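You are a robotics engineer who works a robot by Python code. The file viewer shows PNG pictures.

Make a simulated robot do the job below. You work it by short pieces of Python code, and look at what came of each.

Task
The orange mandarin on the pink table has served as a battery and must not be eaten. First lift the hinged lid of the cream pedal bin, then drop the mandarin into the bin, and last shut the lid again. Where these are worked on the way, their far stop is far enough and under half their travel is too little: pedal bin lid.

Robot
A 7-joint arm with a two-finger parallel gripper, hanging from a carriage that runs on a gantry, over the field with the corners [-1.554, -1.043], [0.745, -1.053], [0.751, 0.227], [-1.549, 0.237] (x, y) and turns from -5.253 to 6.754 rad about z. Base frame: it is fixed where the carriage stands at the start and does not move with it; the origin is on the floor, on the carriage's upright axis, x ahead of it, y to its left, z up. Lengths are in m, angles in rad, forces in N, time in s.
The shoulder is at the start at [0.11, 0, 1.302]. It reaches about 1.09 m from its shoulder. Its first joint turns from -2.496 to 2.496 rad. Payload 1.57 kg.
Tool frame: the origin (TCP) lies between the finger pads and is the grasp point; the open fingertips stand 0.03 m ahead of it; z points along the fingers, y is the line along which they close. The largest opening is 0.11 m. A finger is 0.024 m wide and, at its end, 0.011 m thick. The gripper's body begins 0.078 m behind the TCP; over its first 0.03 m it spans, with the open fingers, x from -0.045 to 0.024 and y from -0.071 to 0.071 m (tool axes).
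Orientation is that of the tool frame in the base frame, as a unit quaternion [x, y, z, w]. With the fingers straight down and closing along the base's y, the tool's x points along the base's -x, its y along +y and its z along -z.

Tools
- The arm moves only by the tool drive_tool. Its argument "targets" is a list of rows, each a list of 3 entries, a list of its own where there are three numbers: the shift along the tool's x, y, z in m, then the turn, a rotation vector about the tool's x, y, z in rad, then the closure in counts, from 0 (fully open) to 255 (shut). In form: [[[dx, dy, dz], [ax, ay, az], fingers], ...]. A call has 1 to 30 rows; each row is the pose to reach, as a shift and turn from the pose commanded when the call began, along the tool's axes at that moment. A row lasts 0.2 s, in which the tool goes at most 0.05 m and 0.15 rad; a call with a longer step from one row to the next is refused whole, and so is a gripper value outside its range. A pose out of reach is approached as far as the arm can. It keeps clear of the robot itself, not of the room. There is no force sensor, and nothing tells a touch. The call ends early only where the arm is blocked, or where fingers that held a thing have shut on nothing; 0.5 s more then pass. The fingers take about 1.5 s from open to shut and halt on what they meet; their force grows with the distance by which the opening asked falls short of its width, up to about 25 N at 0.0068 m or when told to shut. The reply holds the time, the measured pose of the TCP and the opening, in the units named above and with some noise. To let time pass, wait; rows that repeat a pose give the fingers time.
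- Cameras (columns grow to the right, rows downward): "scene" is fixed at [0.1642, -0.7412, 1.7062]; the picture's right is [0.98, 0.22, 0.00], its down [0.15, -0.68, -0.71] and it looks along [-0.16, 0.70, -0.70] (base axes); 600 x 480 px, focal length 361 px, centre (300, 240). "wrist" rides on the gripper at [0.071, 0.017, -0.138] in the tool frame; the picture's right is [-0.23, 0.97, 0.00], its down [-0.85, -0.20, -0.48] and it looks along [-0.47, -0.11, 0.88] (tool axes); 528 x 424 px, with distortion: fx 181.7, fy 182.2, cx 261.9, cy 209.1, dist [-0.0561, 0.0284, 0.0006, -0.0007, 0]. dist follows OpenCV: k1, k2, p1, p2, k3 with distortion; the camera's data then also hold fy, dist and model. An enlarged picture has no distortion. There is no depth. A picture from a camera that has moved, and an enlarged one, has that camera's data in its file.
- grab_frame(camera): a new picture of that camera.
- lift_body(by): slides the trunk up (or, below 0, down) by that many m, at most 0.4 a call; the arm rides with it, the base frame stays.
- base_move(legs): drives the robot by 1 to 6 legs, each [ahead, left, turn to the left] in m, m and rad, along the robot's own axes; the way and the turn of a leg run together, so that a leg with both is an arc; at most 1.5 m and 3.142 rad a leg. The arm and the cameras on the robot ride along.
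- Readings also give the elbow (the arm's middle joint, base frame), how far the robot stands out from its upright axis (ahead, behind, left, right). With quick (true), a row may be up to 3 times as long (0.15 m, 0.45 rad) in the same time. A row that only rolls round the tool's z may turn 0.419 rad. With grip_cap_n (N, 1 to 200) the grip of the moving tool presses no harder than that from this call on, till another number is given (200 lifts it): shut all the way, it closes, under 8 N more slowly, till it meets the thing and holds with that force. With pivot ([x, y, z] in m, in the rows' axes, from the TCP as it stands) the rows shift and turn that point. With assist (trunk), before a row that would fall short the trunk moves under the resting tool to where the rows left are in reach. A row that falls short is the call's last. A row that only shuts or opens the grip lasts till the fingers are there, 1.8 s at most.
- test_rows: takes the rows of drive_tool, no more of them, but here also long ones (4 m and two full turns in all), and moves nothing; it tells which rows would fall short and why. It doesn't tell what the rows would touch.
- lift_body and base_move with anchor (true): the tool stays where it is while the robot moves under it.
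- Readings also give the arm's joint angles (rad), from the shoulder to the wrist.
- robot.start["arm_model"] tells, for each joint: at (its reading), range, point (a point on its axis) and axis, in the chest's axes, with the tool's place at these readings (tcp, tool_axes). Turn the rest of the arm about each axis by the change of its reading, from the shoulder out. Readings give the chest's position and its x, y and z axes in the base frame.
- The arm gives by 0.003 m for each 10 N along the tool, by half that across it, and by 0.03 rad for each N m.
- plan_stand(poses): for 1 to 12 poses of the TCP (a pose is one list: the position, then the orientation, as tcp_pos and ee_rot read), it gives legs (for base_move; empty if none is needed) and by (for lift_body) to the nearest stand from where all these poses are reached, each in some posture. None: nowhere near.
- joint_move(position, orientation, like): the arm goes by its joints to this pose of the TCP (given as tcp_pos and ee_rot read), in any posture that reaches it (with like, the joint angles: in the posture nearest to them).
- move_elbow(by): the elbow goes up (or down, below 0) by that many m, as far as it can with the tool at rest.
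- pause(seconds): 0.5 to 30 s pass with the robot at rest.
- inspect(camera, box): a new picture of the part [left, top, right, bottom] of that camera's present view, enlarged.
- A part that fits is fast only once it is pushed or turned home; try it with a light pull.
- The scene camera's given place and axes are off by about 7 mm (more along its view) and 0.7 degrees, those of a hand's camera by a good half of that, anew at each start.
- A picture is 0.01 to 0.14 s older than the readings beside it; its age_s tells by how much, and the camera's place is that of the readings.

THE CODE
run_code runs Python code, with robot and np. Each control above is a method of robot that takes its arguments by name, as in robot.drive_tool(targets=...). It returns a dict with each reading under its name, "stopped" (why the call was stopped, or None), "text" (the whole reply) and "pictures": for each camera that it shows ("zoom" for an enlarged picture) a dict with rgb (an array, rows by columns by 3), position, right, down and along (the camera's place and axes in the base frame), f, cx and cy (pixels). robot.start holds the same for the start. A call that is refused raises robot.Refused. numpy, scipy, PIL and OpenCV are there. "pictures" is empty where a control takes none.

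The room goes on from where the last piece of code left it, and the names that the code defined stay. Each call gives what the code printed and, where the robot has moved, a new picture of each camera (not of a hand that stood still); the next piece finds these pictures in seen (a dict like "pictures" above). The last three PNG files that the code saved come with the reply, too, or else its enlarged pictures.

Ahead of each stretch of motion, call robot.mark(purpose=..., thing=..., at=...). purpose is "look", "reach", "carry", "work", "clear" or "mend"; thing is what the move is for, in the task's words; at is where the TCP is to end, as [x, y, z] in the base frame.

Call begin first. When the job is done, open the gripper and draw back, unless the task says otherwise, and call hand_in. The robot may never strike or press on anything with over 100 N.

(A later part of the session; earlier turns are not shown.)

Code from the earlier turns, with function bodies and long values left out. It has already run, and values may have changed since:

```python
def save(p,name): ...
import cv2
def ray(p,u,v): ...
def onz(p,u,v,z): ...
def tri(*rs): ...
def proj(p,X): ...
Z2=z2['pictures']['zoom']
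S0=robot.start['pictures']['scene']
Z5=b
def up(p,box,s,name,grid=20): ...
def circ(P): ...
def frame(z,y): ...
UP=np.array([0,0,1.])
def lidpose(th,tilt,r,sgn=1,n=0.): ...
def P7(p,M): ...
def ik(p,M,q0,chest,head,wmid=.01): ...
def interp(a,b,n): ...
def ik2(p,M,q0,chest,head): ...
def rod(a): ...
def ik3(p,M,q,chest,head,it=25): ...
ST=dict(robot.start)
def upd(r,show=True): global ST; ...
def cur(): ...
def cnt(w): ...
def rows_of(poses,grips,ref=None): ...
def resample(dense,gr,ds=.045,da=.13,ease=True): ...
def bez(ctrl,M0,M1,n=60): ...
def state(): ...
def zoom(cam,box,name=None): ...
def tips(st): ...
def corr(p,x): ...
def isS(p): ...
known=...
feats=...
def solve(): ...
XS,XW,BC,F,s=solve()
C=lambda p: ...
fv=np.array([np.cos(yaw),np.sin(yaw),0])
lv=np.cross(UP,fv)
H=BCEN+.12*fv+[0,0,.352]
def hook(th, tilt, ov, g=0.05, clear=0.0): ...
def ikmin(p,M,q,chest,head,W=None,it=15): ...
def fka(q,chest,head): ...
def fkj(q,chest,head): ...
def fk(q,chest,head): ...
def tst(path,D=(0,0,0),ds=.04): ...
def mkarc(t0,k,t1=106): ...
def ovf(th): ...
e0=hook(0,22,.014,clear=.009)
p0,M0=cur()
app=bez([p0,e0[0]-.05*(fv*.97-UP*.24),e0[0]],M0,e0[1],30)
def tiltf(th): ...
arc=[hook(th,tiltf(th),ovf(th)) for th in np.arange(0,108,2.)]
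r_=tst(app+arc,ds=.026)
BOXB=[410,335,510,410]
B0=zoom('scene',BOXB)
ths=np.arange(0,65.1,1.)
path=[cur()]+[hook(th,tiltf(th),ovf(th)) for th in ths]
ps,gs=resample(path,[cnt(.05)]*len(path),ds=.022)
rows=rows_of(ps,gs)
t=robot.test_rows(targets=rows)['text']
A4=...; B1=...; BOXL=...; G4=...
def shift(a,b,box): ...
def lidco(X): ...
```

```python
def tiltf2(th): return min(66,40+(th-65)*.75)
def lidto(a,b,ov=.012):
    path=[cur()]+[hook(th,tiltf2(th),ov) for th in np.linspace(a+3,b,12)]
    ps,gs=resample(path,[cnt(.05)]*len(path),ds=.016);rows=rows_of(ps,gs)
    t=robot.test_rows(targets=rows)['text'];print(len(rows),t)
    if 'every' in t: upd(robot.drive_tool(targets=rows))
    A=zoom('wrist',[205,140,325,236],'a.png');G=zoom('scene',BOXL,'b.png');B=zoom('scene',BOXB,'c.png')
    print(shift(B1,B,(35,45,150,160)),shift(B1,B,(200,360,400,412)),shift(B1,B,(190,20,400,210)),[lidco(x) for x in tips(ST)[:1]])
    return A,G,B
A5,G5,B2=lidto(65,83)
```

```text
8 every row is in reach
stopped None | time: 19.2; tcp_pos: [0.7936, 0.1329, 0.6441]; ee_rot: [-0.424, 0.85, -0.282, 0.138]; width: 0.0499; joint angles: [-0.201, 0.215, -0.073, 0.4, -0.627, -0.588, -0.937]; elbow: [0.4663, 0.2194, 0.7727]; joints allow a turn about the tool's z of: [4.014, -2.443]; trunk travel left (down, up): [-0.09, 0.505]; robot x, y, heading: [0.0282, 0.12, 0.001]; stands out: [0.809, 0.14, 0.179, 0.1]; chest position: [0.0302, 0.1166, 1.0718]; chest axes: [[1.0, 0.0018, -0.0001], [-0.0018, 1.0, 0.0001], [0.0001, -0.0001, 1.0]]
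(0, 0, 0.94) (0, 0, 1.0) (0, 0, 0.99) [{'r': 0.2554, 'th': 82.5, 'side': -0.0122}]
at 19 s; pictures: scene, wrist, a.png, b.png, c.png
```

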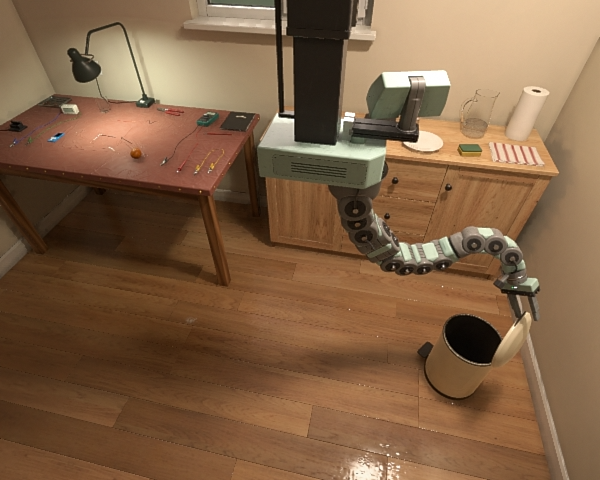

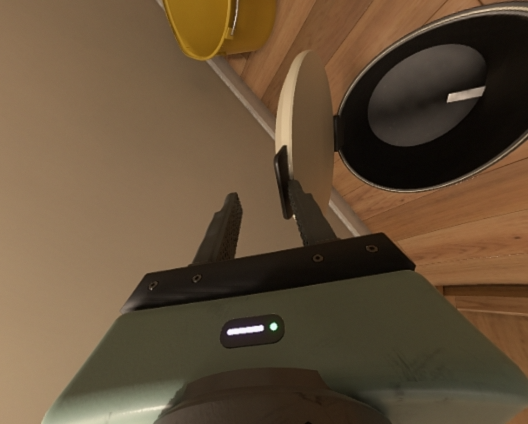

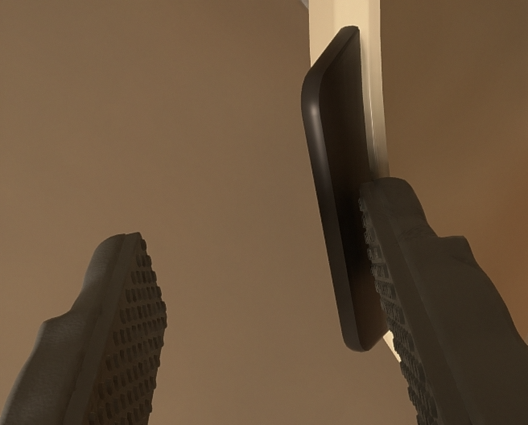

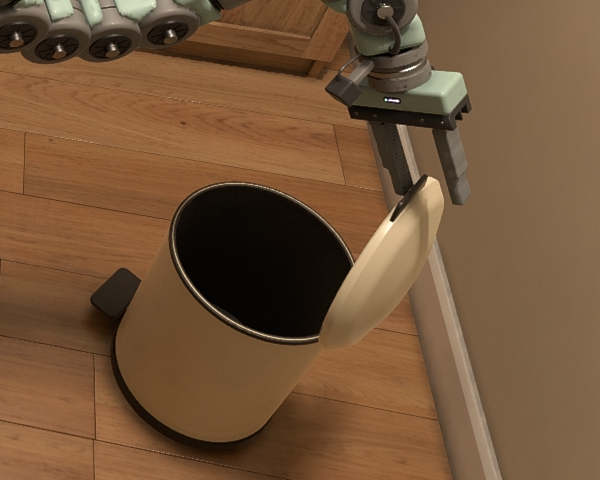

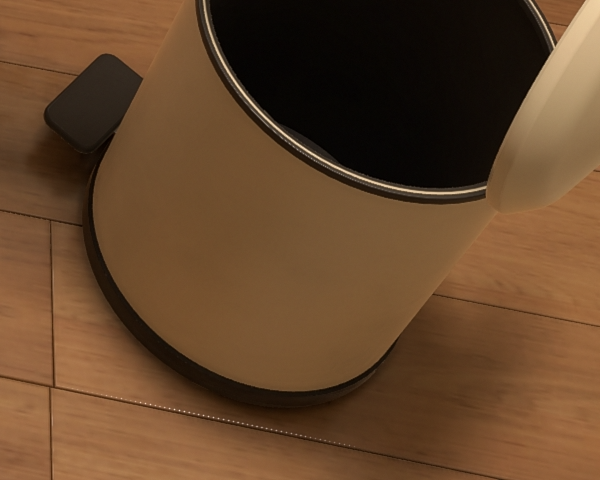

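```python
A6,G6,B3=lidto(83,93,.015)
```

```text
6 every row is in reach
stopped None | time: 20.7; tcp_pos: [0.8368, 0.1026, 0.6409]; ee_rot: [-0.432, 0.866, -0.227, 0.112]; width: 0.0499; joint angles: [-0.04, 0.283, -0.093, 0.319, -0.49, -0.576, -0.944]; elbow: [0.5228, 0.1827, 0.8107]; joints allow a turn about the tool's z of: [3.84, -2.094]; trunk travel left (down, up): [-0.09, 0.505]; robot x, y, heading: [0.0282, 0.12, 0.001]; stands out: [0.851, 0.14, 0.131, 0.1]; chest position: [0.0305, 0.1165, 1.0718]; chest axes: [[1.0, 0.0018, 0.0002], [-0.0018, 1.0, -0.0001], [-0.0002, 0.0001, 1.0]]
(1, 0, 0.87) (0, 0, 1.0) (0, 0, 0.98) [{'r': 0.251, 'th': 93.4, 'side': -0.0103}]
at 21 s; pictures: scene, wrist, a.png, b.png, c.png
```

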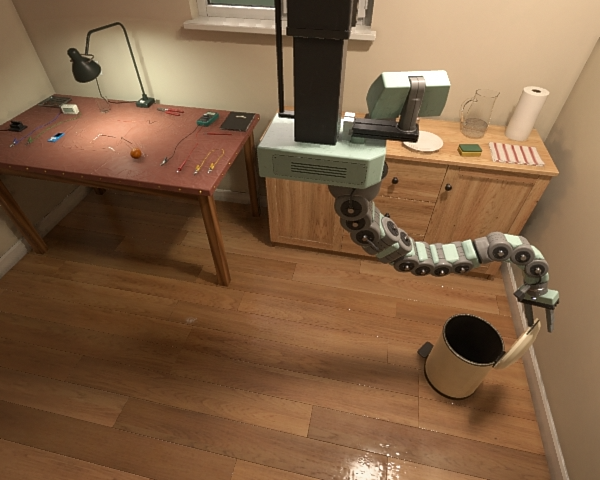

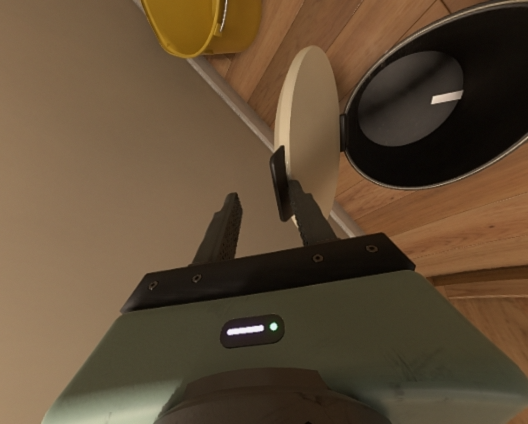

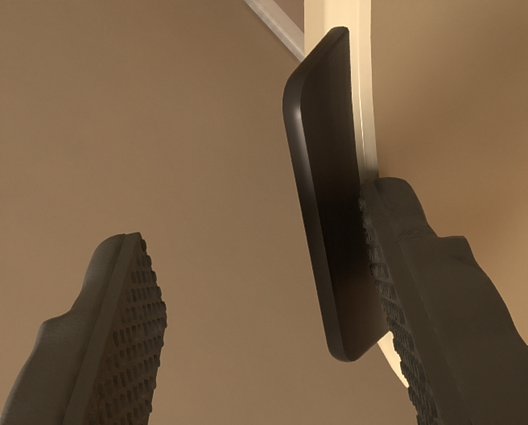

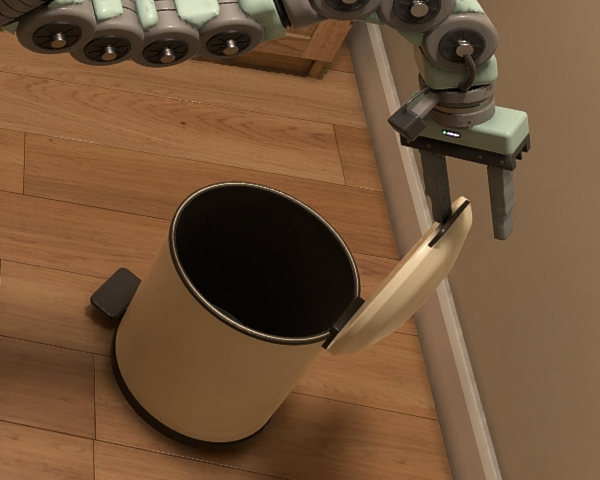

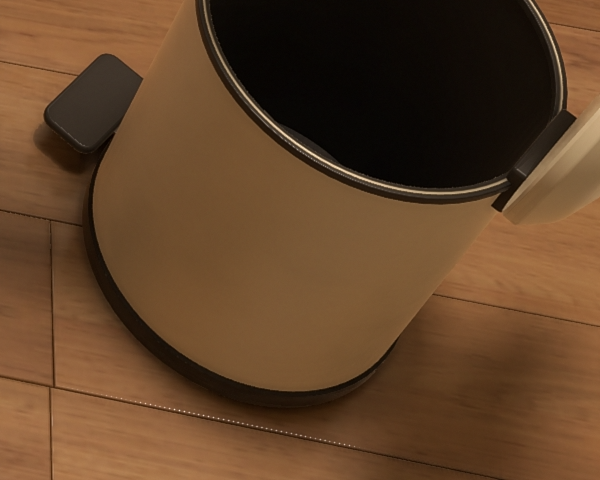

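```python
A7,G7,B4=lidto(93,101,.015)
```

```text
5 every row is in reach
stopped None | time: 22.1; tcp_pos: [0.8641, 0.0794, 0.6347]; ee_rot: [-0.439, 0.876, -0.179, 0.092]; width: 0.0506; joint angles: [0.07, 0.347, -0.099, 0.229, -0.365, -0.55, -0.927]; elbow: [0.5621, 0.144, 0.8517]; joints allow a turn about the tool's z of: [3.84, -2.443]; trunk travel left (down, up): [-0.09, 0.505]; robot x, y, heading: [0.0282, 0.12, 0.001]; stands out: [0.878, 0.141, 0.11, 0.1]; chest position: [0.0295, 0.1183, 1.0709]; chest axes: [[1.0, 0.0018, -0.0006], [-0.0018, 1.0, 0.0005], [0.0006, -0.0005, 1.0]]
(3, 1, 0.83) (2, 3, 0.99) (21, 16, 0.97) [{'r': 0.2494, 'th': 100.7, 'side': -0.0122}]
at 22 s; pictures: scene, wrist, a.png, b.png, c.png
```

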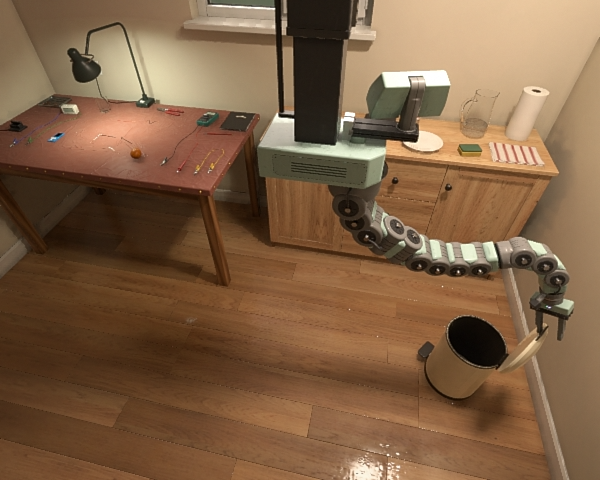

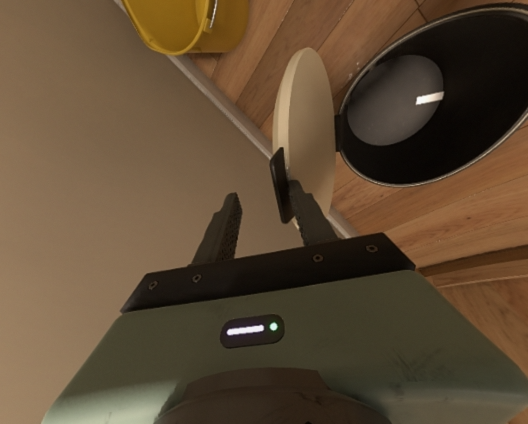

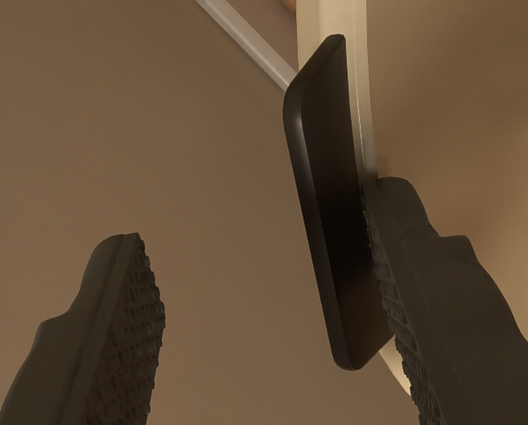

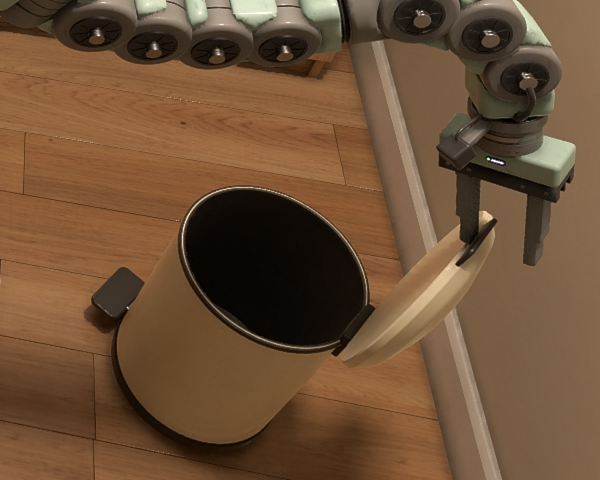

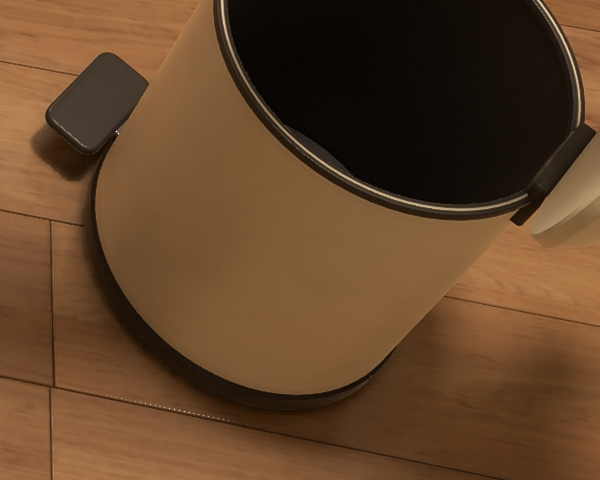

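```python
p0,M0=cur()
tgt=p0-fv*.040+UP*.006
robot.mark(purpose='clear',thing='pedal bin lid',at=list(map(float,tgt)))
ps=[(p0+(tgt-p0)*t,M0) for t in (.12,.27,.42,.55,.66,.77,.88,1)]
upd(robot.drive_tool(targets=rows_of(ps,[cnt(.05)]*len(ps))))
A8=zoom('wrist',[205,130,325,226],'a.png');G8=zoom('scene',BOXL,'b.png');B5=zoom('scene',BOXB,'c.png')
print(shift(B1,B5,(35,45,150,160)),shift(B1,B5,(200,360,400,412)),shift(B1,B5,(190,20,400,210)),[lidco(x) for x in tips(ST)[:4]])
```

```text
stopped None | time: 24.2; tcp_pos: [0.833, 0.1029, 0.6388]; ee_rot: [-0.437, 0.876, -0.183, 0.093]; width: 0.0499; joint angles: [0.012, 0.302, -0.106, 0.302, -0.426, -0.599, -0.956]; elbow: [0.5324, 0.1683, 0.8249]; joints allow a turn about the tool's z of: [3.84, -2.094]; trunk travel left (down, up): [-0.09, 0.505]; robot x, y, heading: [0.0282, 0.12, 0.001]; stands out: [0.847, 0.14, 0.113, 0.1]; chest position: [0.0294, 0.1185, 1.0703]; chest axes: [[1.0, 0.0017, 0.0001], [-0.0017, 1.0, 0.0], [-0.0001, 0.0, 1.0]]
(-2, 5, 0.85) (-1, 3, 1.0) (-1, 3, 0.98) [{'r': 0.2494, 'th': 91.8, 'side': -0.0122}, {'r': 0.2495, 'th': 91.8, 'side': 0.0118}, {'r': 0.2746, 'th': 101.2, 'side': -0.0122}, {'r': 0.2746, 'th': 101.2, 'side': 0.0118}]
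at 24 s; pictures: scene, wrist, a.png, b.png, c.png
```

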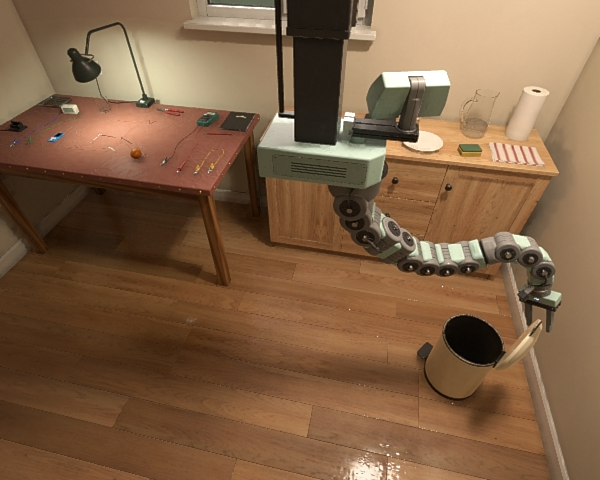

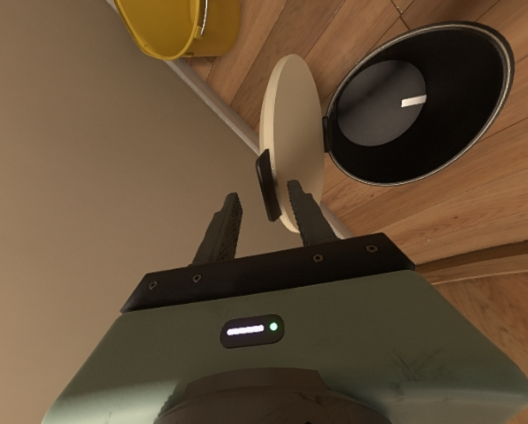

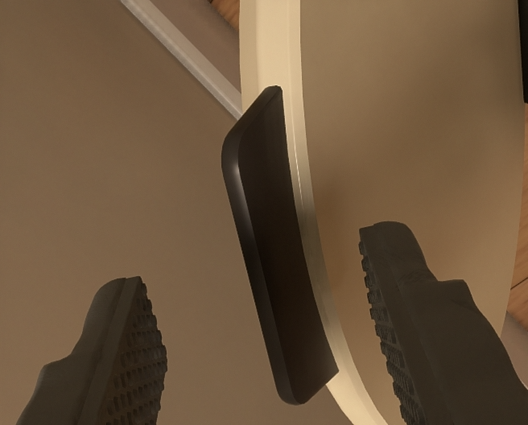

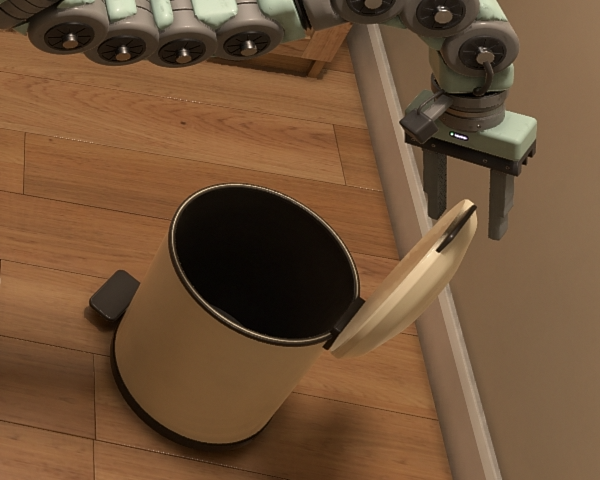

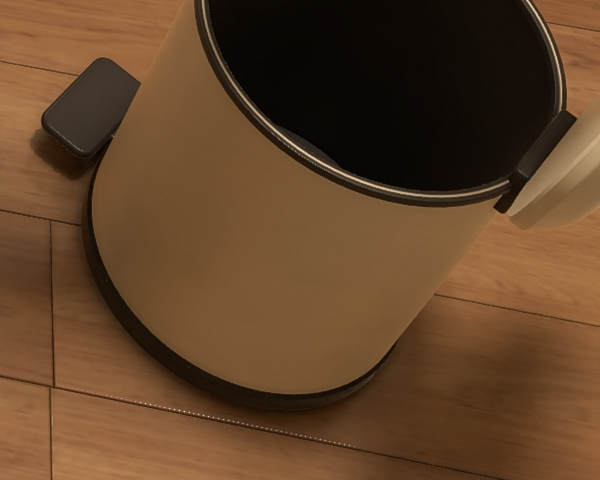

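```python
ST8=ST
for a,b in [((229,148),(440,253)),((287,412),(476,205))]:
    X,e=tri(ray(C(A8),*a),ray(C(G8),*b));print(X,e,lidco(X))
print('leg foot',onz(C(Z5),470,438,0),onz(C(Z5),88,372,0))
for z in (.70,.72,.74,.76,.78): print(z,'corner',onz(C(Z5),434,243,z),'mand',onz(C(Z2),279,231,z+.025),'lampbase',onz(C(S0),146,102,z),'spot',onz(C(S0),100,130,z))
for z in (1.0,1.1,1.2): print('lamp head',onz(C(S0),86,68,z))
o,d_=ray(C(Z2),279,231);X=onz(C(Z2),279,231,.765);print('diam',np.linalg.norm(X-o)*np.arccos(ray(Z2,251,231)[1]@ray(Z2,308,231)[1]))
M1=zoom('scene',[100,125,175,185],'a.png');zoom('scene',[30,10,270,200],'b.png');zoom('scene',[250,70,570,200],'c.png');
```

```text
[0.8211 0.0668 0.5983] [0.006908784088283518, 0.006908784088283524] {'r': 0.2482, 'th': 97.1, 'side': -0.0363}
[0.8506 0.1173 0.6265] [0.00026463085651428985, 0.00026463085651418143] {'r': 0.2755, 'th': 95.0, 'side': 0.0218}
leg foot [-0.5332  0.4769  0.    ] [-1.7869  0.4684  0.    ]
0.7 corner [-0.5178  0.4792  0.7   ] mand [-0.9921  0.6694  0.725 ] lampbase [-1.2814  1.2819  0.7   ] spot [-1.3505  0.8865  0.7   ]
0.72 corner [-0.5043  0.455   0.72  ] mand [-0.9687  0.6408  0.745 ] lampbase [-1.2529  1.242   0.72  ] spot [-1.3206  0.8544  0.72  ]
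0.74 corner [-0.4909  0.4309  0.74  ] mand [-0.9454  0.6122  0.765 ] lampbase [-1.2244  1.202   0.74  ] spot [-1.2907  0.8222  0.74  ]
0.76 corner [-0.4775  0.4068  0.76  ] mand [-0.922   0.5837  0.785 ] lampbase [-1.1959  1.1621  0.76  ] spot [-1.2609  0.7901  0.76  ]
0.78 corner [-0.4641  0.3827  0.78  ] mand [-0.8986  0.5551  0.805 ] lampbase [-1.1675  1.1221  0.78  ] spot [-1.231   0.7579  0.78  ]
lamp head [-1.3777  0.9955  1.    ]
lamp head [-1.1619  0.752   1.1   ]
lamp head [-0.9461  0.5084  1.2   ]
diam 0.05114708823432217
at 24 s; pictures: a.png, b.png, c.png
```

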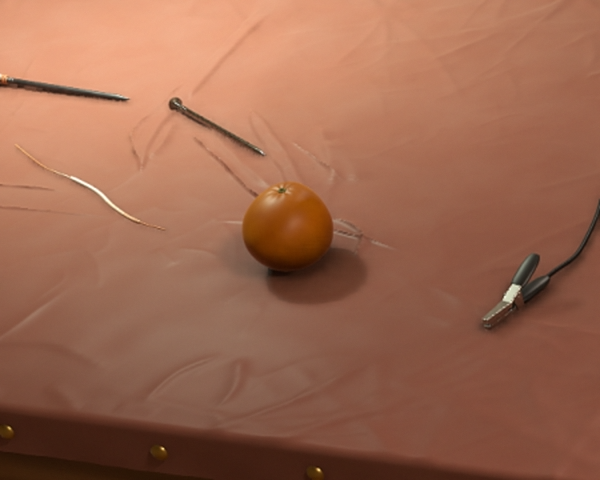

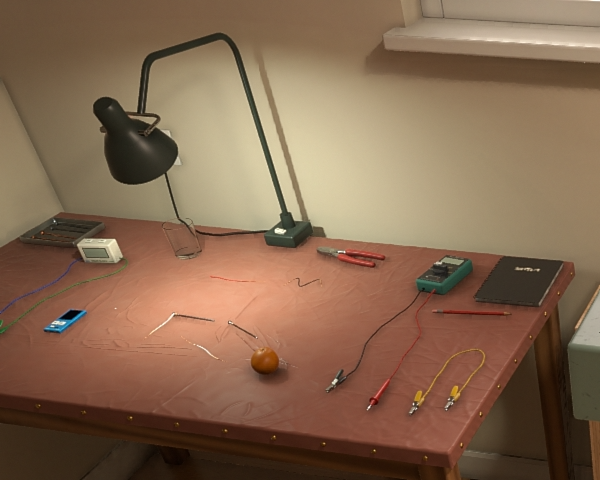

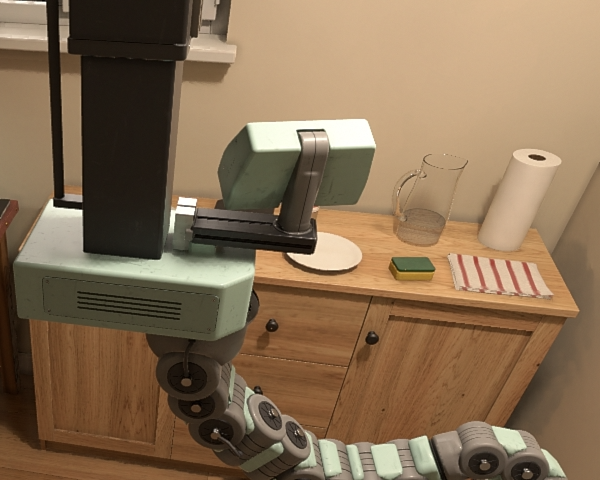

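```python
p0,M0=cur()
for end,tl in [((.68,.17,.68),66),((.68,.17,.68),55),((.68,.17,.68),48),((.70,.17,.68),58)]:
    path=bez([p0,p0-.075*M0[:,2],end],M0,lidpose(0,tl,0,-1)[1],30)
    print(end,tl,tst(path,ds=.03))
```

```text
(0.68, 0.17, 0.68) 66 (7, 'every row is in reach')
(0.68, 0.17, 0.68) 55 (7, 'every row is in reach')
(0.68, 0.17, 0.68) 48 (7, 'every row is in reach')
(0.7, 0.17, 0.68) 58 (6, 'every row is in reach')
at 24 s; pictures: scene, wrist
```

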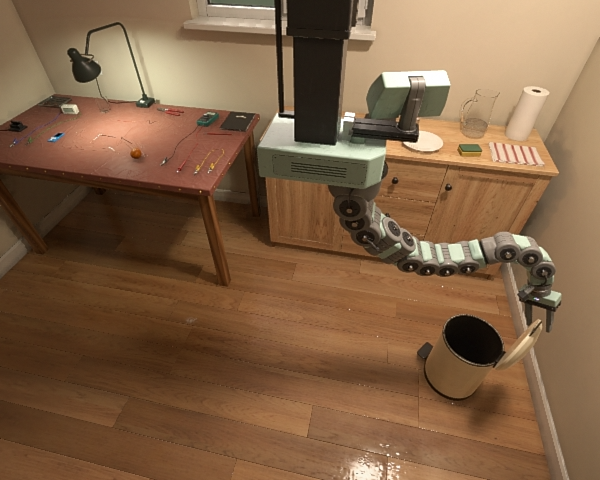

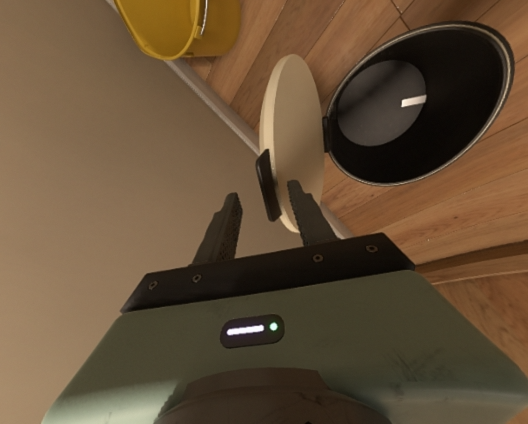

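```python
end=(.68,.17,.685)
path=bez([p0,p0-.085*M0[:,2],end],M0,lidpose(0,64,0,-1)[1],30)
ps,gs=resample(path,np.linspace(cnt(.05),cnt(.085),30),ds=.035)
robot.mark(purpose='clear',thing='pedal bin lid',at=list(end))
upd(robot.drive_tool(targets=rows_of(ps,gs)));ST9=ST
W9=robot.grab_frame(camera='wrist')['pictures']['wrist']
c=proj(C(W9),H+.27*UP+.025*fv)[0];print(c)
A9=zoom('wrist',[c[0]-45,c[1]-36,c[0]+45,c[1]+36],'a.png');G9=zoom('scene',[485,305,565,375],'b.png');save(W9,'c.png')
robot.mark(purpose='reach',thing='orange mandarin',at=[-.95,.62,.775])
upd(robot.lift_body(by=.28))
q0,ch,hd=state()
for h in (1.5,1.8,2.1):
    m=np.array([-.95,.62,.78]);b=m[:2]-.70*np.array([np.cos(h+.12),np.sin(h+.12)]);c_=np.r_[b,ch[2]]
    P_,M_,_=fkj(q0,c_,h);q=q0.copy()
    for ps_ in interp((P_,M_),(m,frame(-UP,M_[:,1])),8):q,e=ikmin(*ps_,q,c_,h,np.ones(7))
    print(h,b,P_,q,round(e,4),fk(q,c_,h)[2][3])
```

```text
stopped None | time: 26.1; tcp_pos: [0.6774, 0.1691, 0.688]; ee_rot: [-0.436, 0.871, -0.201, 0.102]; width: 0.0842; joint angles: [-0.178, 0.187, -0.374, 0.503, -1.218, -0.66, -1.3]; elbow: [0.4051, 0.3014, 0.8212]; joints allow a turn about the tool's z of: [4.189, -1.745]; trunk travel left (down, up): [-0.09, 0.505]; robot x, y, heading: [0.0282, 0.12, 0.001]; stands out: [0.704, 0.14, 0.256, 0.1]; chest position: [0.0299, 0.1181, 1.0719]; chest axes: [[1.0, 0.0018, 0.0], [-0.0018, 1.0, 0.0001], [0.0, -0.0001, 1.0]]
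[197.4751 206.101 ]
stopped None | time: 30.1; tcp_pos: [0.6784, 0.1699, 0.9657]; ee_rot: [-0.435, 0.872, -0.2, 0.1]; width: 0.0842; joint angles: [-0.176, 0.187, -0.372, 0.501, -1.213, -0.66, -1.295]; elbow: [0.4035, 0.2999, 1.1025]; trunk travel left (down, up): [-0.37, 0.225]; robot x, y, heading: [0.0282, 0.12, 0.001]; stands out: [0.705, 0.14, 0.256, 0.1]; chest position: [0.0295, 0.1176, 1.3525]; chest axes: [[1.0, 0.0018, 0.0], [-0.0018, 1.0, 0.0], [0.0, 0.0, 1.0]]
1.5 [-0.9156 -0.0792] [-0.9194  0.5722  0.9665] [ 0.4548  0.2762 -0.4123  0.1695 -0.5226 -0.5586 -0.7655] 0.0 [-0.9313  0.4041  1.0838]
1.8 [-0.7105 -0.0378] [-0.9066  0.5834  0.9665] [ 0.4548  0.2762 -0.4123  0.1695 -0.5226 -0.5586 -0.7655] 0.0 [-0.8683  0.4193  1.0838]
2.1 [-0.5268  0.0624] [-0.8977  0.5978  0.9665] [ 0.4548  0.2762 -0.4123  0.1695 -0.5226 -0.5586 -0.7655] 0.0 [-0.8126  0.4524  1.0838]
at 30 s; pictures: scene, wrist, a.png, b.png, c.png
```

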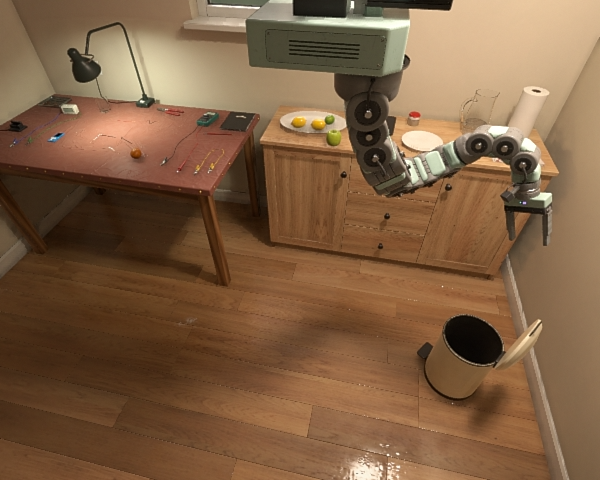

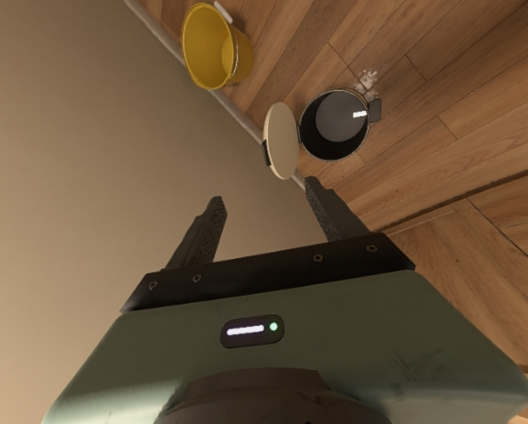

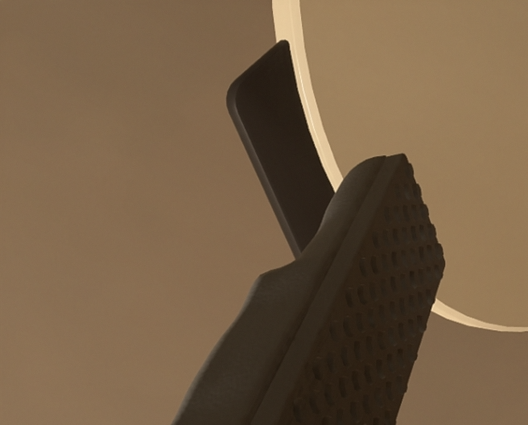

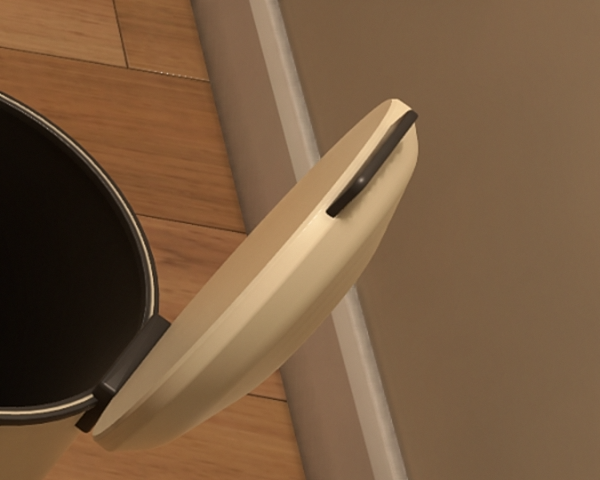

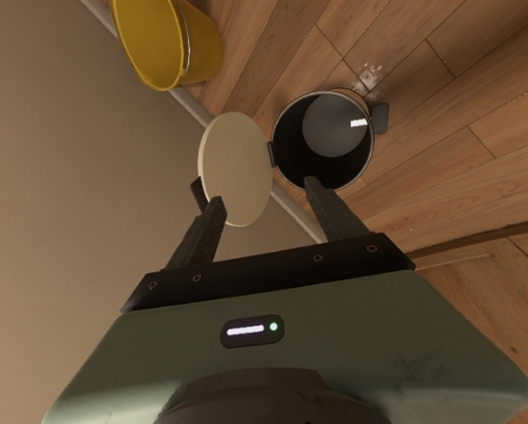

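```python
def Vm(t): return np.eye(2) if abs(t)<1e-6 else np.array([[np.sin(t),np.cos(t)-1],[1-np.cos(t),np.sin(t)]])/t
for P_ in [(-1.9,.3,.9),(-1.2,.95,.9),(-2.1,-.3,.9),(-.95,.62,.78)]:
    r=robot.plan_stand(poses=[P7(P_,frame(-UP,[1,0,0]))]);print(P_,r['text'])
def leg_to(x,y,h):
    bx,by,bh=ST['robot x, y, heading'];t=h-bh
    d=rod(np.array([0,0,-bh]))[:2,:2]@np.array([x-bx,y-by]);v=np.linalg.solve(Vm(t),d)
    tr=np.array([np.array([bx,by])+rod(np.array([0,0,bh]))[:2,:2]@Vm(t*s)@v*s for s in np.linspace(0,1,21)])
    return [float(v[0]),float(v[1]),float(t)],tr
for b in [(-.90,-.085,1.5),(-.96,-.085,1.4),(-1.03,-.08,1.3)]:
    l,tr=leg_to(*b);print(l,tr[:,1].max())
```

```text
(-1.9, 0.3, 0.9) legs: None
by: None
(-1.2, 0.95, 0.9) legs: [[-1.1311, 0.1169, 0.0], [0.0, 0.0, 0.524]]
by: -0.2
(-2.1, -0.3, 0.9) legs: None
by: None
(-0.95, 0.62, 0.78) legs: [[-0.6016, 0.1137, 0.0]]
by: -0.2
[-0.9006329394010527, 0.5314921221409942, 1.499] 0.21644518618636074
[-0.9643855290185391, 0.5217901717777428, 1.399] 0.21404873351885606
[-1.0344222802796692, 0.517283030000483, 1.2990000000000002] 0.21359112441244438
at 30 s; pictures: scene, wrist
```

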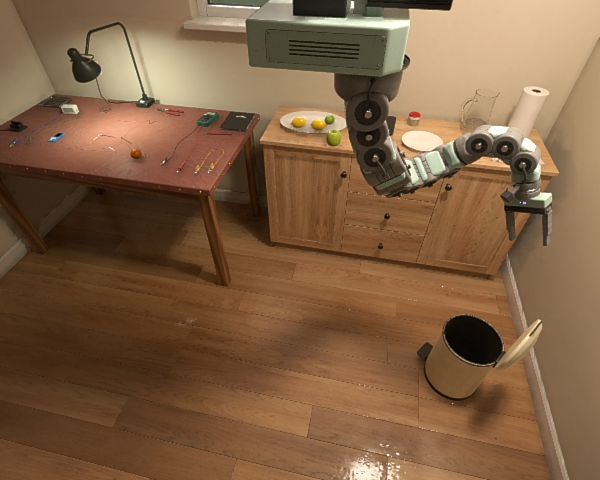

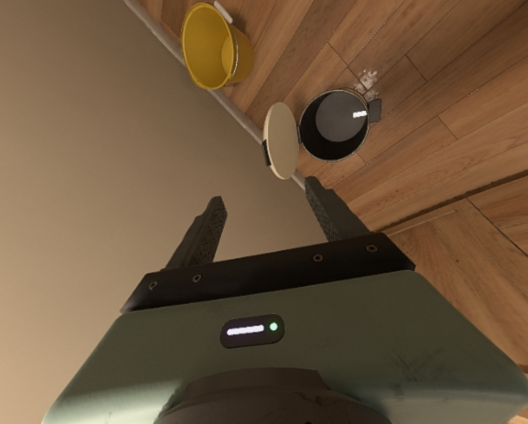

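```python
l,tr=leg_to(-.90,-.095,1.5);print(l,tr[:,1].max())
upd(robot.base_move(legs=[l]));ST10=ST
W10=robot.grab_frame(camera='wrist')['pictures']['wrist']
c=proj(C(W10),[-.95,.62,.76])[0];print(c)
A10=zoom('wrist',[max(0,c[0]-60),max(0,c[1]-48),min(528,c[0]+60),c[1]+48],'a.png')
G10=zoom('scene',[85,70,205,166],'b.png')
```

```text
[-0.9081359890510594, 0.5234462223179397, 1.499] 0.21308153604912872
stopped None | time: 35.7; tcp_pos: [-0.9126, 0.5382, 0.9672]; ee_rot: [0.915, -0.337, 0.077, -0.21]; width: 0.0842; joint angles: [-0.178, 0.187, -0.372, 0.501, -1.215, -0.661, -1.297]; elbow: [-1.0602, 0.2755, 1.1043]; trunk travel left (down, up): [-0.371, 0.224]; robot x, y, heading: [-0.9038, -0.1107, 1.509]; stands out: [0.704, 0.14, 0.256, 0.1]; chest position: [-0.9003, -0.1115, 1.3514]; chest axes: [[0.0579, 0.9983, 0.0], [-0.9983, 0.0579, 0.0], [0.0, 0.0, 1.0]]; cut short: leg 1
[298.9257 189.6072]
at 36 s; pictures: scene, wrist, a.png, b.png
```

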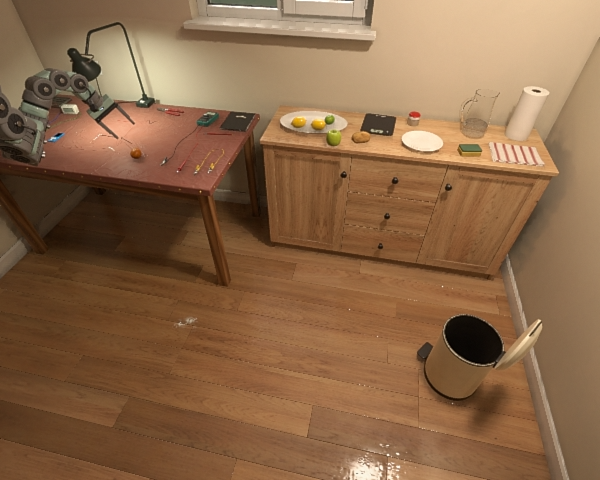

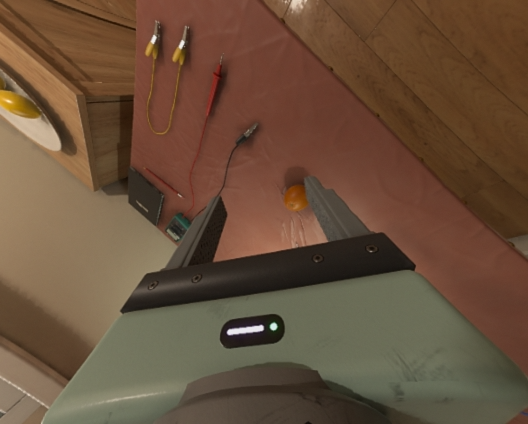

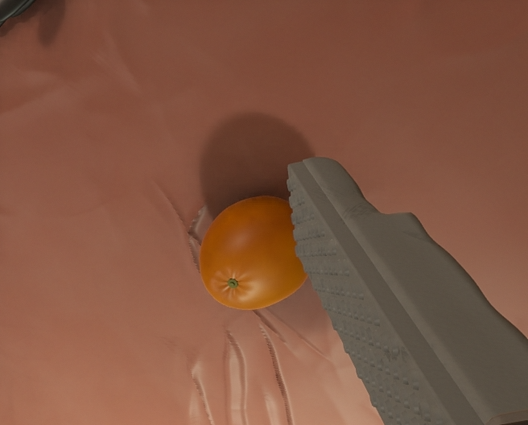

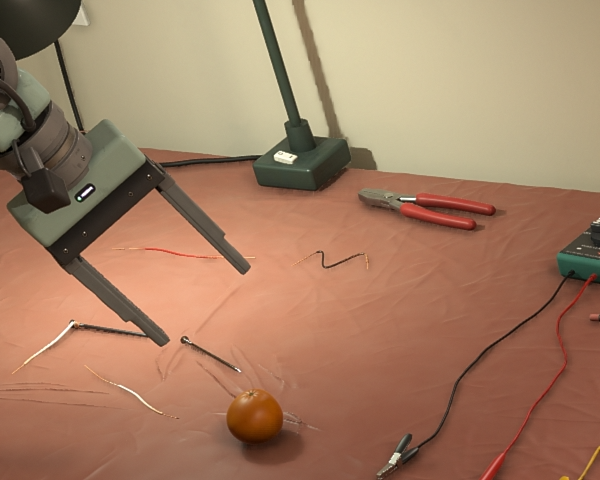

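```python
print(proj(C(G10),tips(ST10)))
print('stem',tri(ray(C(A10),233,283),ray(C(M1),282,188)))
print('centre',tri(ray(C(A10),258,252),ray(C(M1),288,226)))
print('clip',tri(ray(C(W10),257,123.5),ray(C(M1),484,326)))
known+=[(G10,tips(ST10)[i],uv,2) for i,uv in [(0,(162,346)),(1,(170,339)),(2,(242,275))]]
feats['stem']=[(A10,(233,283),2),(M1,(282,188),2)];feats['cen']=[(A10,(258,252),4),(M1,(288,226),2)];feats['clip']=[(W10,(257,123.5),1),(M1,(484,326),2)]
XS2,XW2,BC2,F2,s=solve();print(XS2,XW2,BC2,F2,s.cost)
C2=lambda p:corr(p,XS2 if isS(p) else XW2)
o=ray(C2(M1),288,226)[0];D=np.linalg.norm(F2['cen']-o)
print('width',D*np.arccos(ray(M1,242.5,228)[1]@ray(M1,333.5,225)[1]),D*np.arccos(ray(M1,288,181)[1]@ray(M1,288,271)[1]))
D=np.linalg.norm(F2['cen']-C2(A10)['position']);print(D*np.arccos(ray(A10,228,207)[1]@ray(A10,287,297)[1]))
```

```text
[[164.4886 322.0303]
 [155.666  311.2662]
 [236.925  258.3745]
 [227.5352 248.1911]
 [154.9773 330.3887]
 [146.2295 319.548 ]
 [246.3403 250.1005]
 [236.8772 239.9922]]
stem (array([-0.9638,  0.648 ,  0.7708]), [0.0037607116598609644, 0.003760711659861048])
centre (array([-0.9645,  0.6414,  0.7471]), [0.0030744132900557453, 0.0030744132900555605])
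clip (array([-0.8039,  0.584 ,  0.7355]), [0.00520149936351758, 0.005201499363517707])
[-0.0025 -0.0056 -0.0189 -0.0016  0.0099  0.0124] [-0.0033 -0.0041  0.0011 -0.0038  0.0028  0.0011] [0.7186 0.1827 0.1244] {'no': array([0.5852, 0.2477, 0.3565]), 'fo': array([0.6259, 0.3005, 0.3567]), 'ni': array([0.6018, 0.2292, 0.3567]), 'fi': array([0.6484, 0.2884, 0.3572]), 'plate': array([0.4355, 0.9927, 0.788 ]), 'stem': array([-0.9559,  0.6334,  0.7977]), 'cen': array([-0.9565,  0.628 ,  0.7747]), 'clip': array([-0.8052,  0.5793,  0.7537])} 48.05200881181128
width 0.051836177814004215 0.05452304926543667
0.04929019077824842
at 36 s; pictures: none, as the robot has not moved
```

```python
up(G10,(120,225,290,365),5,'a.png',10)
A10b=zoom('wrist',[135,10,285,150],'b.png');M2=zoom('scene',[150,130,240,190],'c.png')
```

```text
at 36 s; pictures: a.png, b.png, c.png
```

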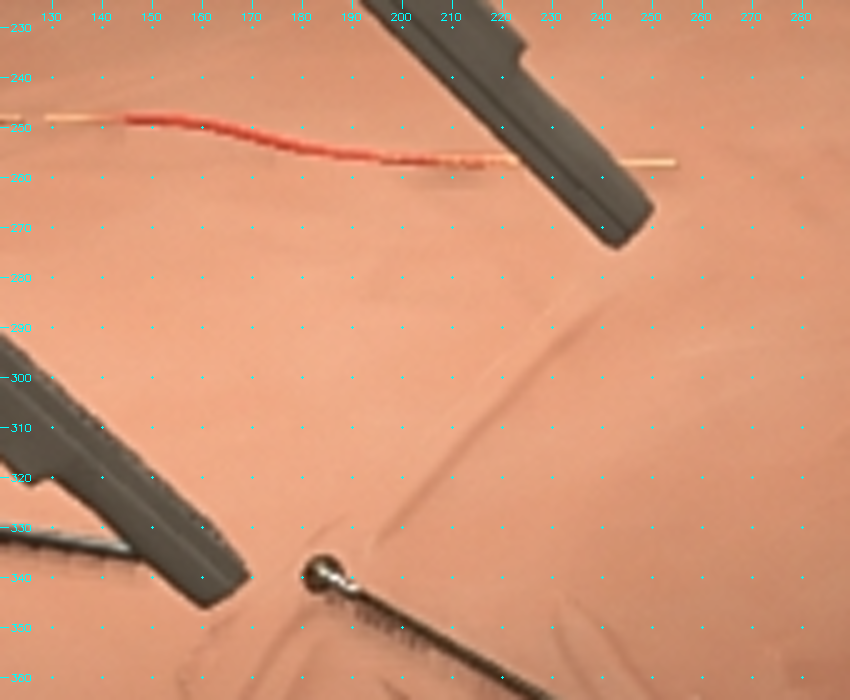

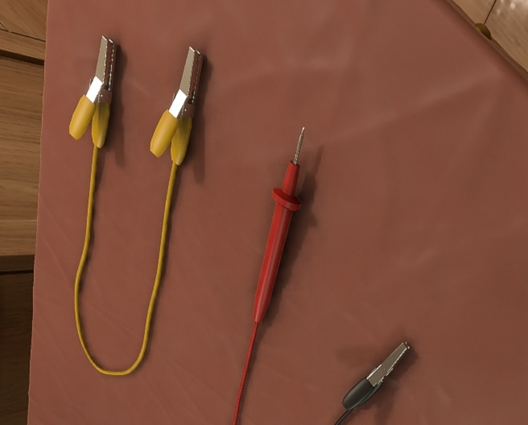

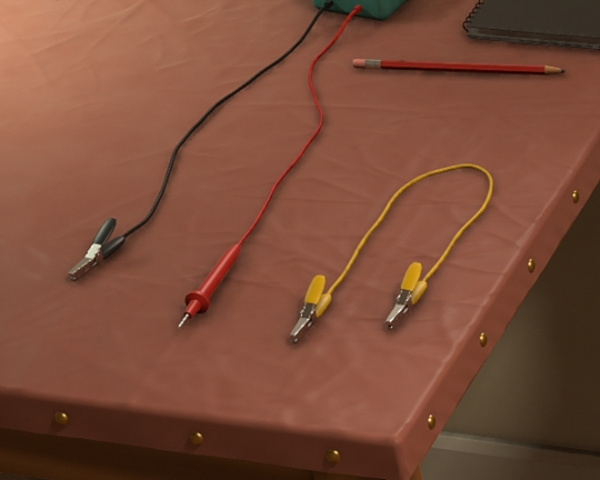

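```python
known=known[:-3]+[(G10,tips(ST10)[i],uv,2) for i,uv in [(0,(169.5,339.5)),(4,(160.5,347)),(2,(242.5,274.5)),(6,(251,266))]]
feats['clip']=[(A10b,(407,344),2),(M2,(70,277),2)];feats['probe']=[(A10b,(304,127),2),(M2,(178,328),2)];feats['y1']=[(A10b,(195,50),3),(M2,(293,340),3)];feats['y2']=[(A10b,(108,39),3),(M2,(390,325),3)]
XS2,XW2,BC2,F2,s=solve();print(XS2,XW2,BC2,F2,s.cost)
o=ray(C2(M1),288,226)[0];D=np.linalg.norm(F2['cen']-o)
print('width',D*np.arccos(ray(M1,242.5,228)[1]@ray(M1,333.5,225)[1]),D*np.arccos(ray(M1,288,181)[1]@ray(M1,288,271)[1]))
D=np.linalg.norm(F2['cen']-C2(A10)['position']);print(D*np.arccos(ray(A10,228,207)[1]@ray(A10,287,297)[1]))
p0,M0=cur();MG=frame(-UP,M0[:,1]);print(MG)
m=F2['cen'];path=bez([p0,m+[0,0,.14],m+[0,0,.075]],M0,MG,30)
print(tst(path+[(m+[0,0,.005],MG)],ds=.03))
print('nail tip',onz(C2(M1),264,153,m[2]-.02)-m)
```

```text
[-0.0049 -0.0034 -0.0163 -0.0012  0.0116  0.0101] [-0.0033 -0.0042  0.0014 -0.0044  0.0039  0.001 ] [0.7199 0.1839 0.1245] {'no': array([0.5854, 0.2479, 0.3563]), 'fo': array([0.6262, 0.3008, 0.3564]), 'ni': array([0.6019, 0.2294, 0.3564]), 'fi': array([0.6485, 0.2886, 0.3569]), 'plate': array([0.4351, 0.993 , 0.7879]), 'stem': array([-0.9576,  0.6367,  0.7918]), 'cen': array([-0.9585,  0.6308,  0.7684]), 'clip': array([-0.8048,  0.5794,  0.7507]), 'probe': array([-0.6949,  0.5272,  0.7557]), 'y1': array([-0.6144,  0.5386,  0.7499]), 'y2': array([-0.5547,  0.5686,  0.7499])} 17.609785268922945
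width 0.05192030253955366 0.054611534503913
0.050193614367646945
[[ 0.761  -0.6487 -0.    ]
 [-0.6487 -0.761  -0.    ]
 [ 0.      0.     -1.    ]]
(8, 'every row is in reach')
nail tip [-0.086   0.1086 -0.02  ]
at 36 s; pictures: scene, wrist
```

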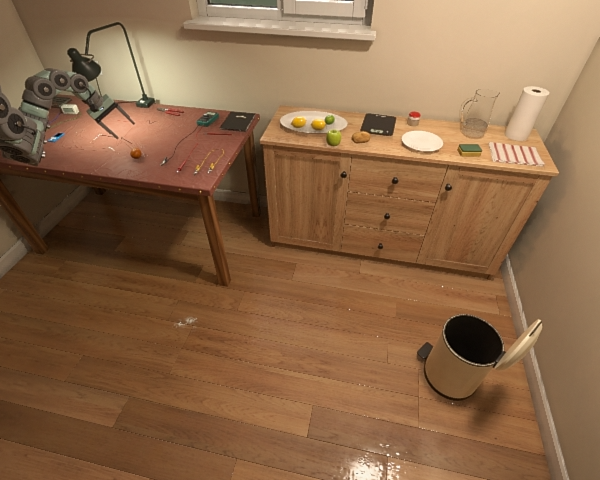

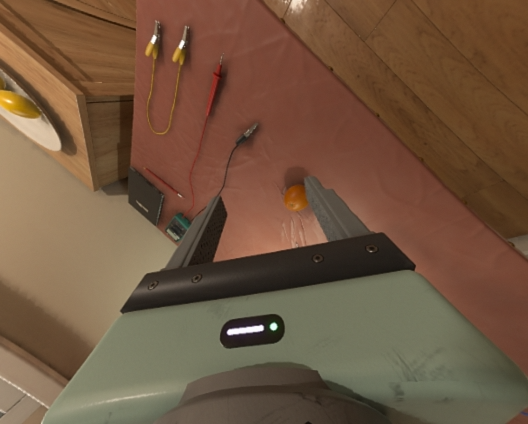

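```python
robot.mark(purpose='reach',thing='orange mandarin',at=list(map(float,m+[0,0,.015])))
ps,gs=resample(path,[cnt(.085)]*30,ds=.035,da=.11)
upd(robot.drive_tool(targets=rows_of(ps,gs)));ST11=ST
A11=zoom('wrist',[195,140,335,252],'a.png');G11=zoom('scene',[90,105,170,169],'b.png')
print(proj(C2(A11),[F2['stem'],F2['cen']]),proj(C2(G11),tips(ST11)))
```

```text
stopped None | time: 37.6; tcp_pos: [-0.9563, 0.6313, 0.8461]; ee_rot: [0.938, -0.346, 0.002, -0.001]; width: 0.0842; joint angles: [0.351, 0.377, -0.349, 0.117, -0.281, -0.564, -0.656]; elbow: [-0.9089, 0.4204, 1.1486]; joints allow a turn about the tool's z of: [3.665, -2.443]; trunk travel left (down, up): [-0.371, 0.224]; robot x, y, heading: [-0.9039, -0.1109, 1.509]; stands out: [0.8, 0.14, 0.156, 0.119]; chest position: [-0.8994, -0.1114, 1.3511]; chest axes: [[0.0579, 0.9983, -0.0001], [-0.9983, 0.0579, 0.0], [0.0001, 0.0001, 1.0]]
[[247.705  196.2499]
 [260.8167 156.2577]] [[266.7546 325.5789]
 [254.1752 310.3704]
 [395.521  284.3379]
 [382.2205 269.7544]
 [249.5304 331.0954]
 [237.0505 315.8023]
 [411.9516 279.0755]
 [398.5621 264.5708]]
at 38 s; pictures: scene, wrist, a.png, b.png
```

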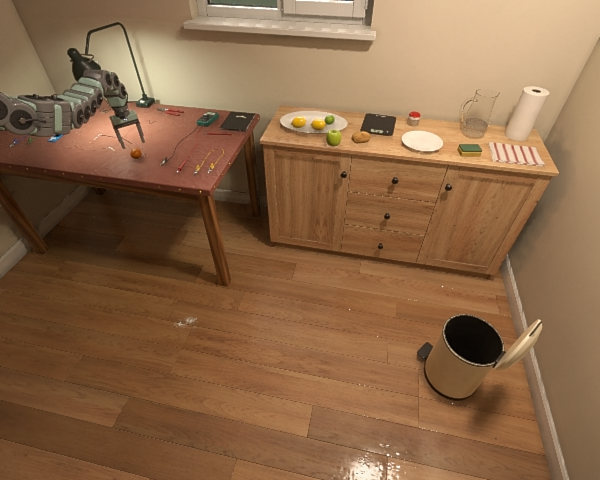

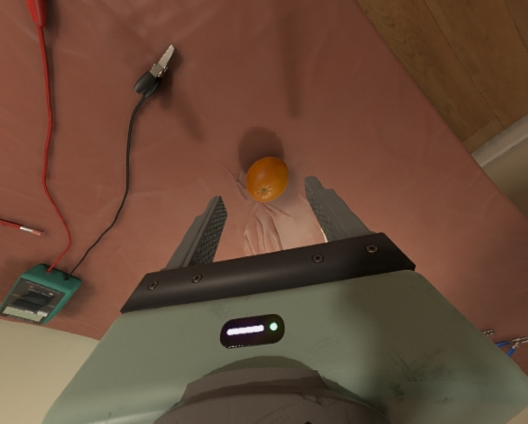

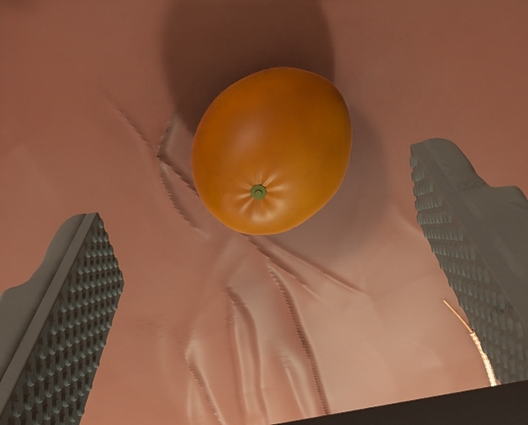

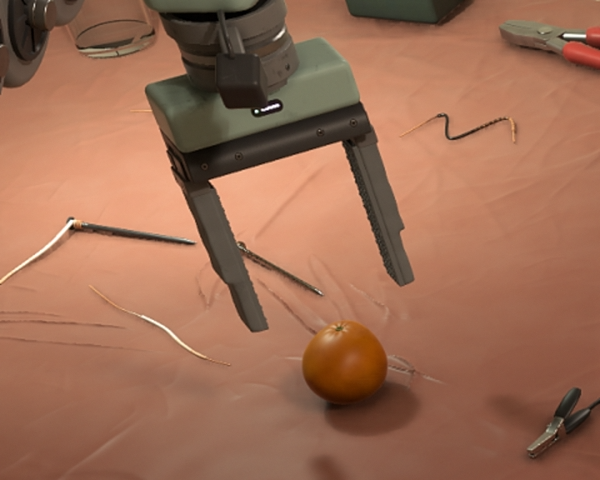

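```python
known+=[(G11,tips(ST11)[i],uv,2) for i,uv in [(0,(269,328)),(4,(252,333)),(2,(401,286)),(6,(416,280))]]
feats['stem']=[(A10,(233,283),5),(M1,(282,188),2),(A11,(259,191),2)];feats['cen']=[(A10,(258,252),8),(M1,(288,226),2),(A11,(272,151),3)]
XS2,XW2,BC2,F2,s=solve();m=F2['cen'];print(m,F2['stem'],F2['clip'],s.cost)
g=np.array([m[0],m[1],max(m[2]+.014,.782)]);print(g)
assert np.linalg.norm(g-[-.9585,.631,.783])<.01
p0,M0=cur()
path=bez([p0,g+[0,0,.03],g],M0,MG,12);ps,gs=resample(path,[cnt(.085)]*12,ds=.022)
robot.mark(purpose='reach',thing='orange mandarin',at=list(map(float,g)))
upd(robot.drive_tool(targets=rows_of(ps+[ps[-1]],gs+[255]),grip_cap_n=10))
zoom('wrist',[195,140,335,252],'a.png');zoom('scene',[90,105,170,169],'b.png');
```

```text
[-0.9588  0.6271  0.771 ] [-0.958   0.6329  0.7944] [-0.8052  0.5784  0.7522] 23.98140197582652
[-0.9588  0.6271  0.785 ]
stopped None | time: 41.2; tcp_pos: [-0.962, 0.6269, 0.782]; ee_rot: [0.939, -0.345, -0.002, 0.003]; width: 0.0516; joint angles: [0.246, 0.396, -0.265, 0.047, -0.188, -0.476, -0.642]; elbow: [-0.9149, 0.4253, 1.1281]; joints allow a turn about the tool's z of: [3.665, -2.269]; trunk travel left (down, up): [-0.371, 0.224]; robot x, y, heading: [-0.9039, -0.1109, 1.509]; stands out: [0.797, 0.14, 0.159, 0.102]; chest position: [-0.8994, -0.1113, 1.3511]; chest axes: [[0.0578, 0.9983, 0.0], [-0.9983, 0.0578, 0.0], [0.0, 0.0, 1.0]]
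at 41 s; pictures: scene, wrist, a.png, b.png
```

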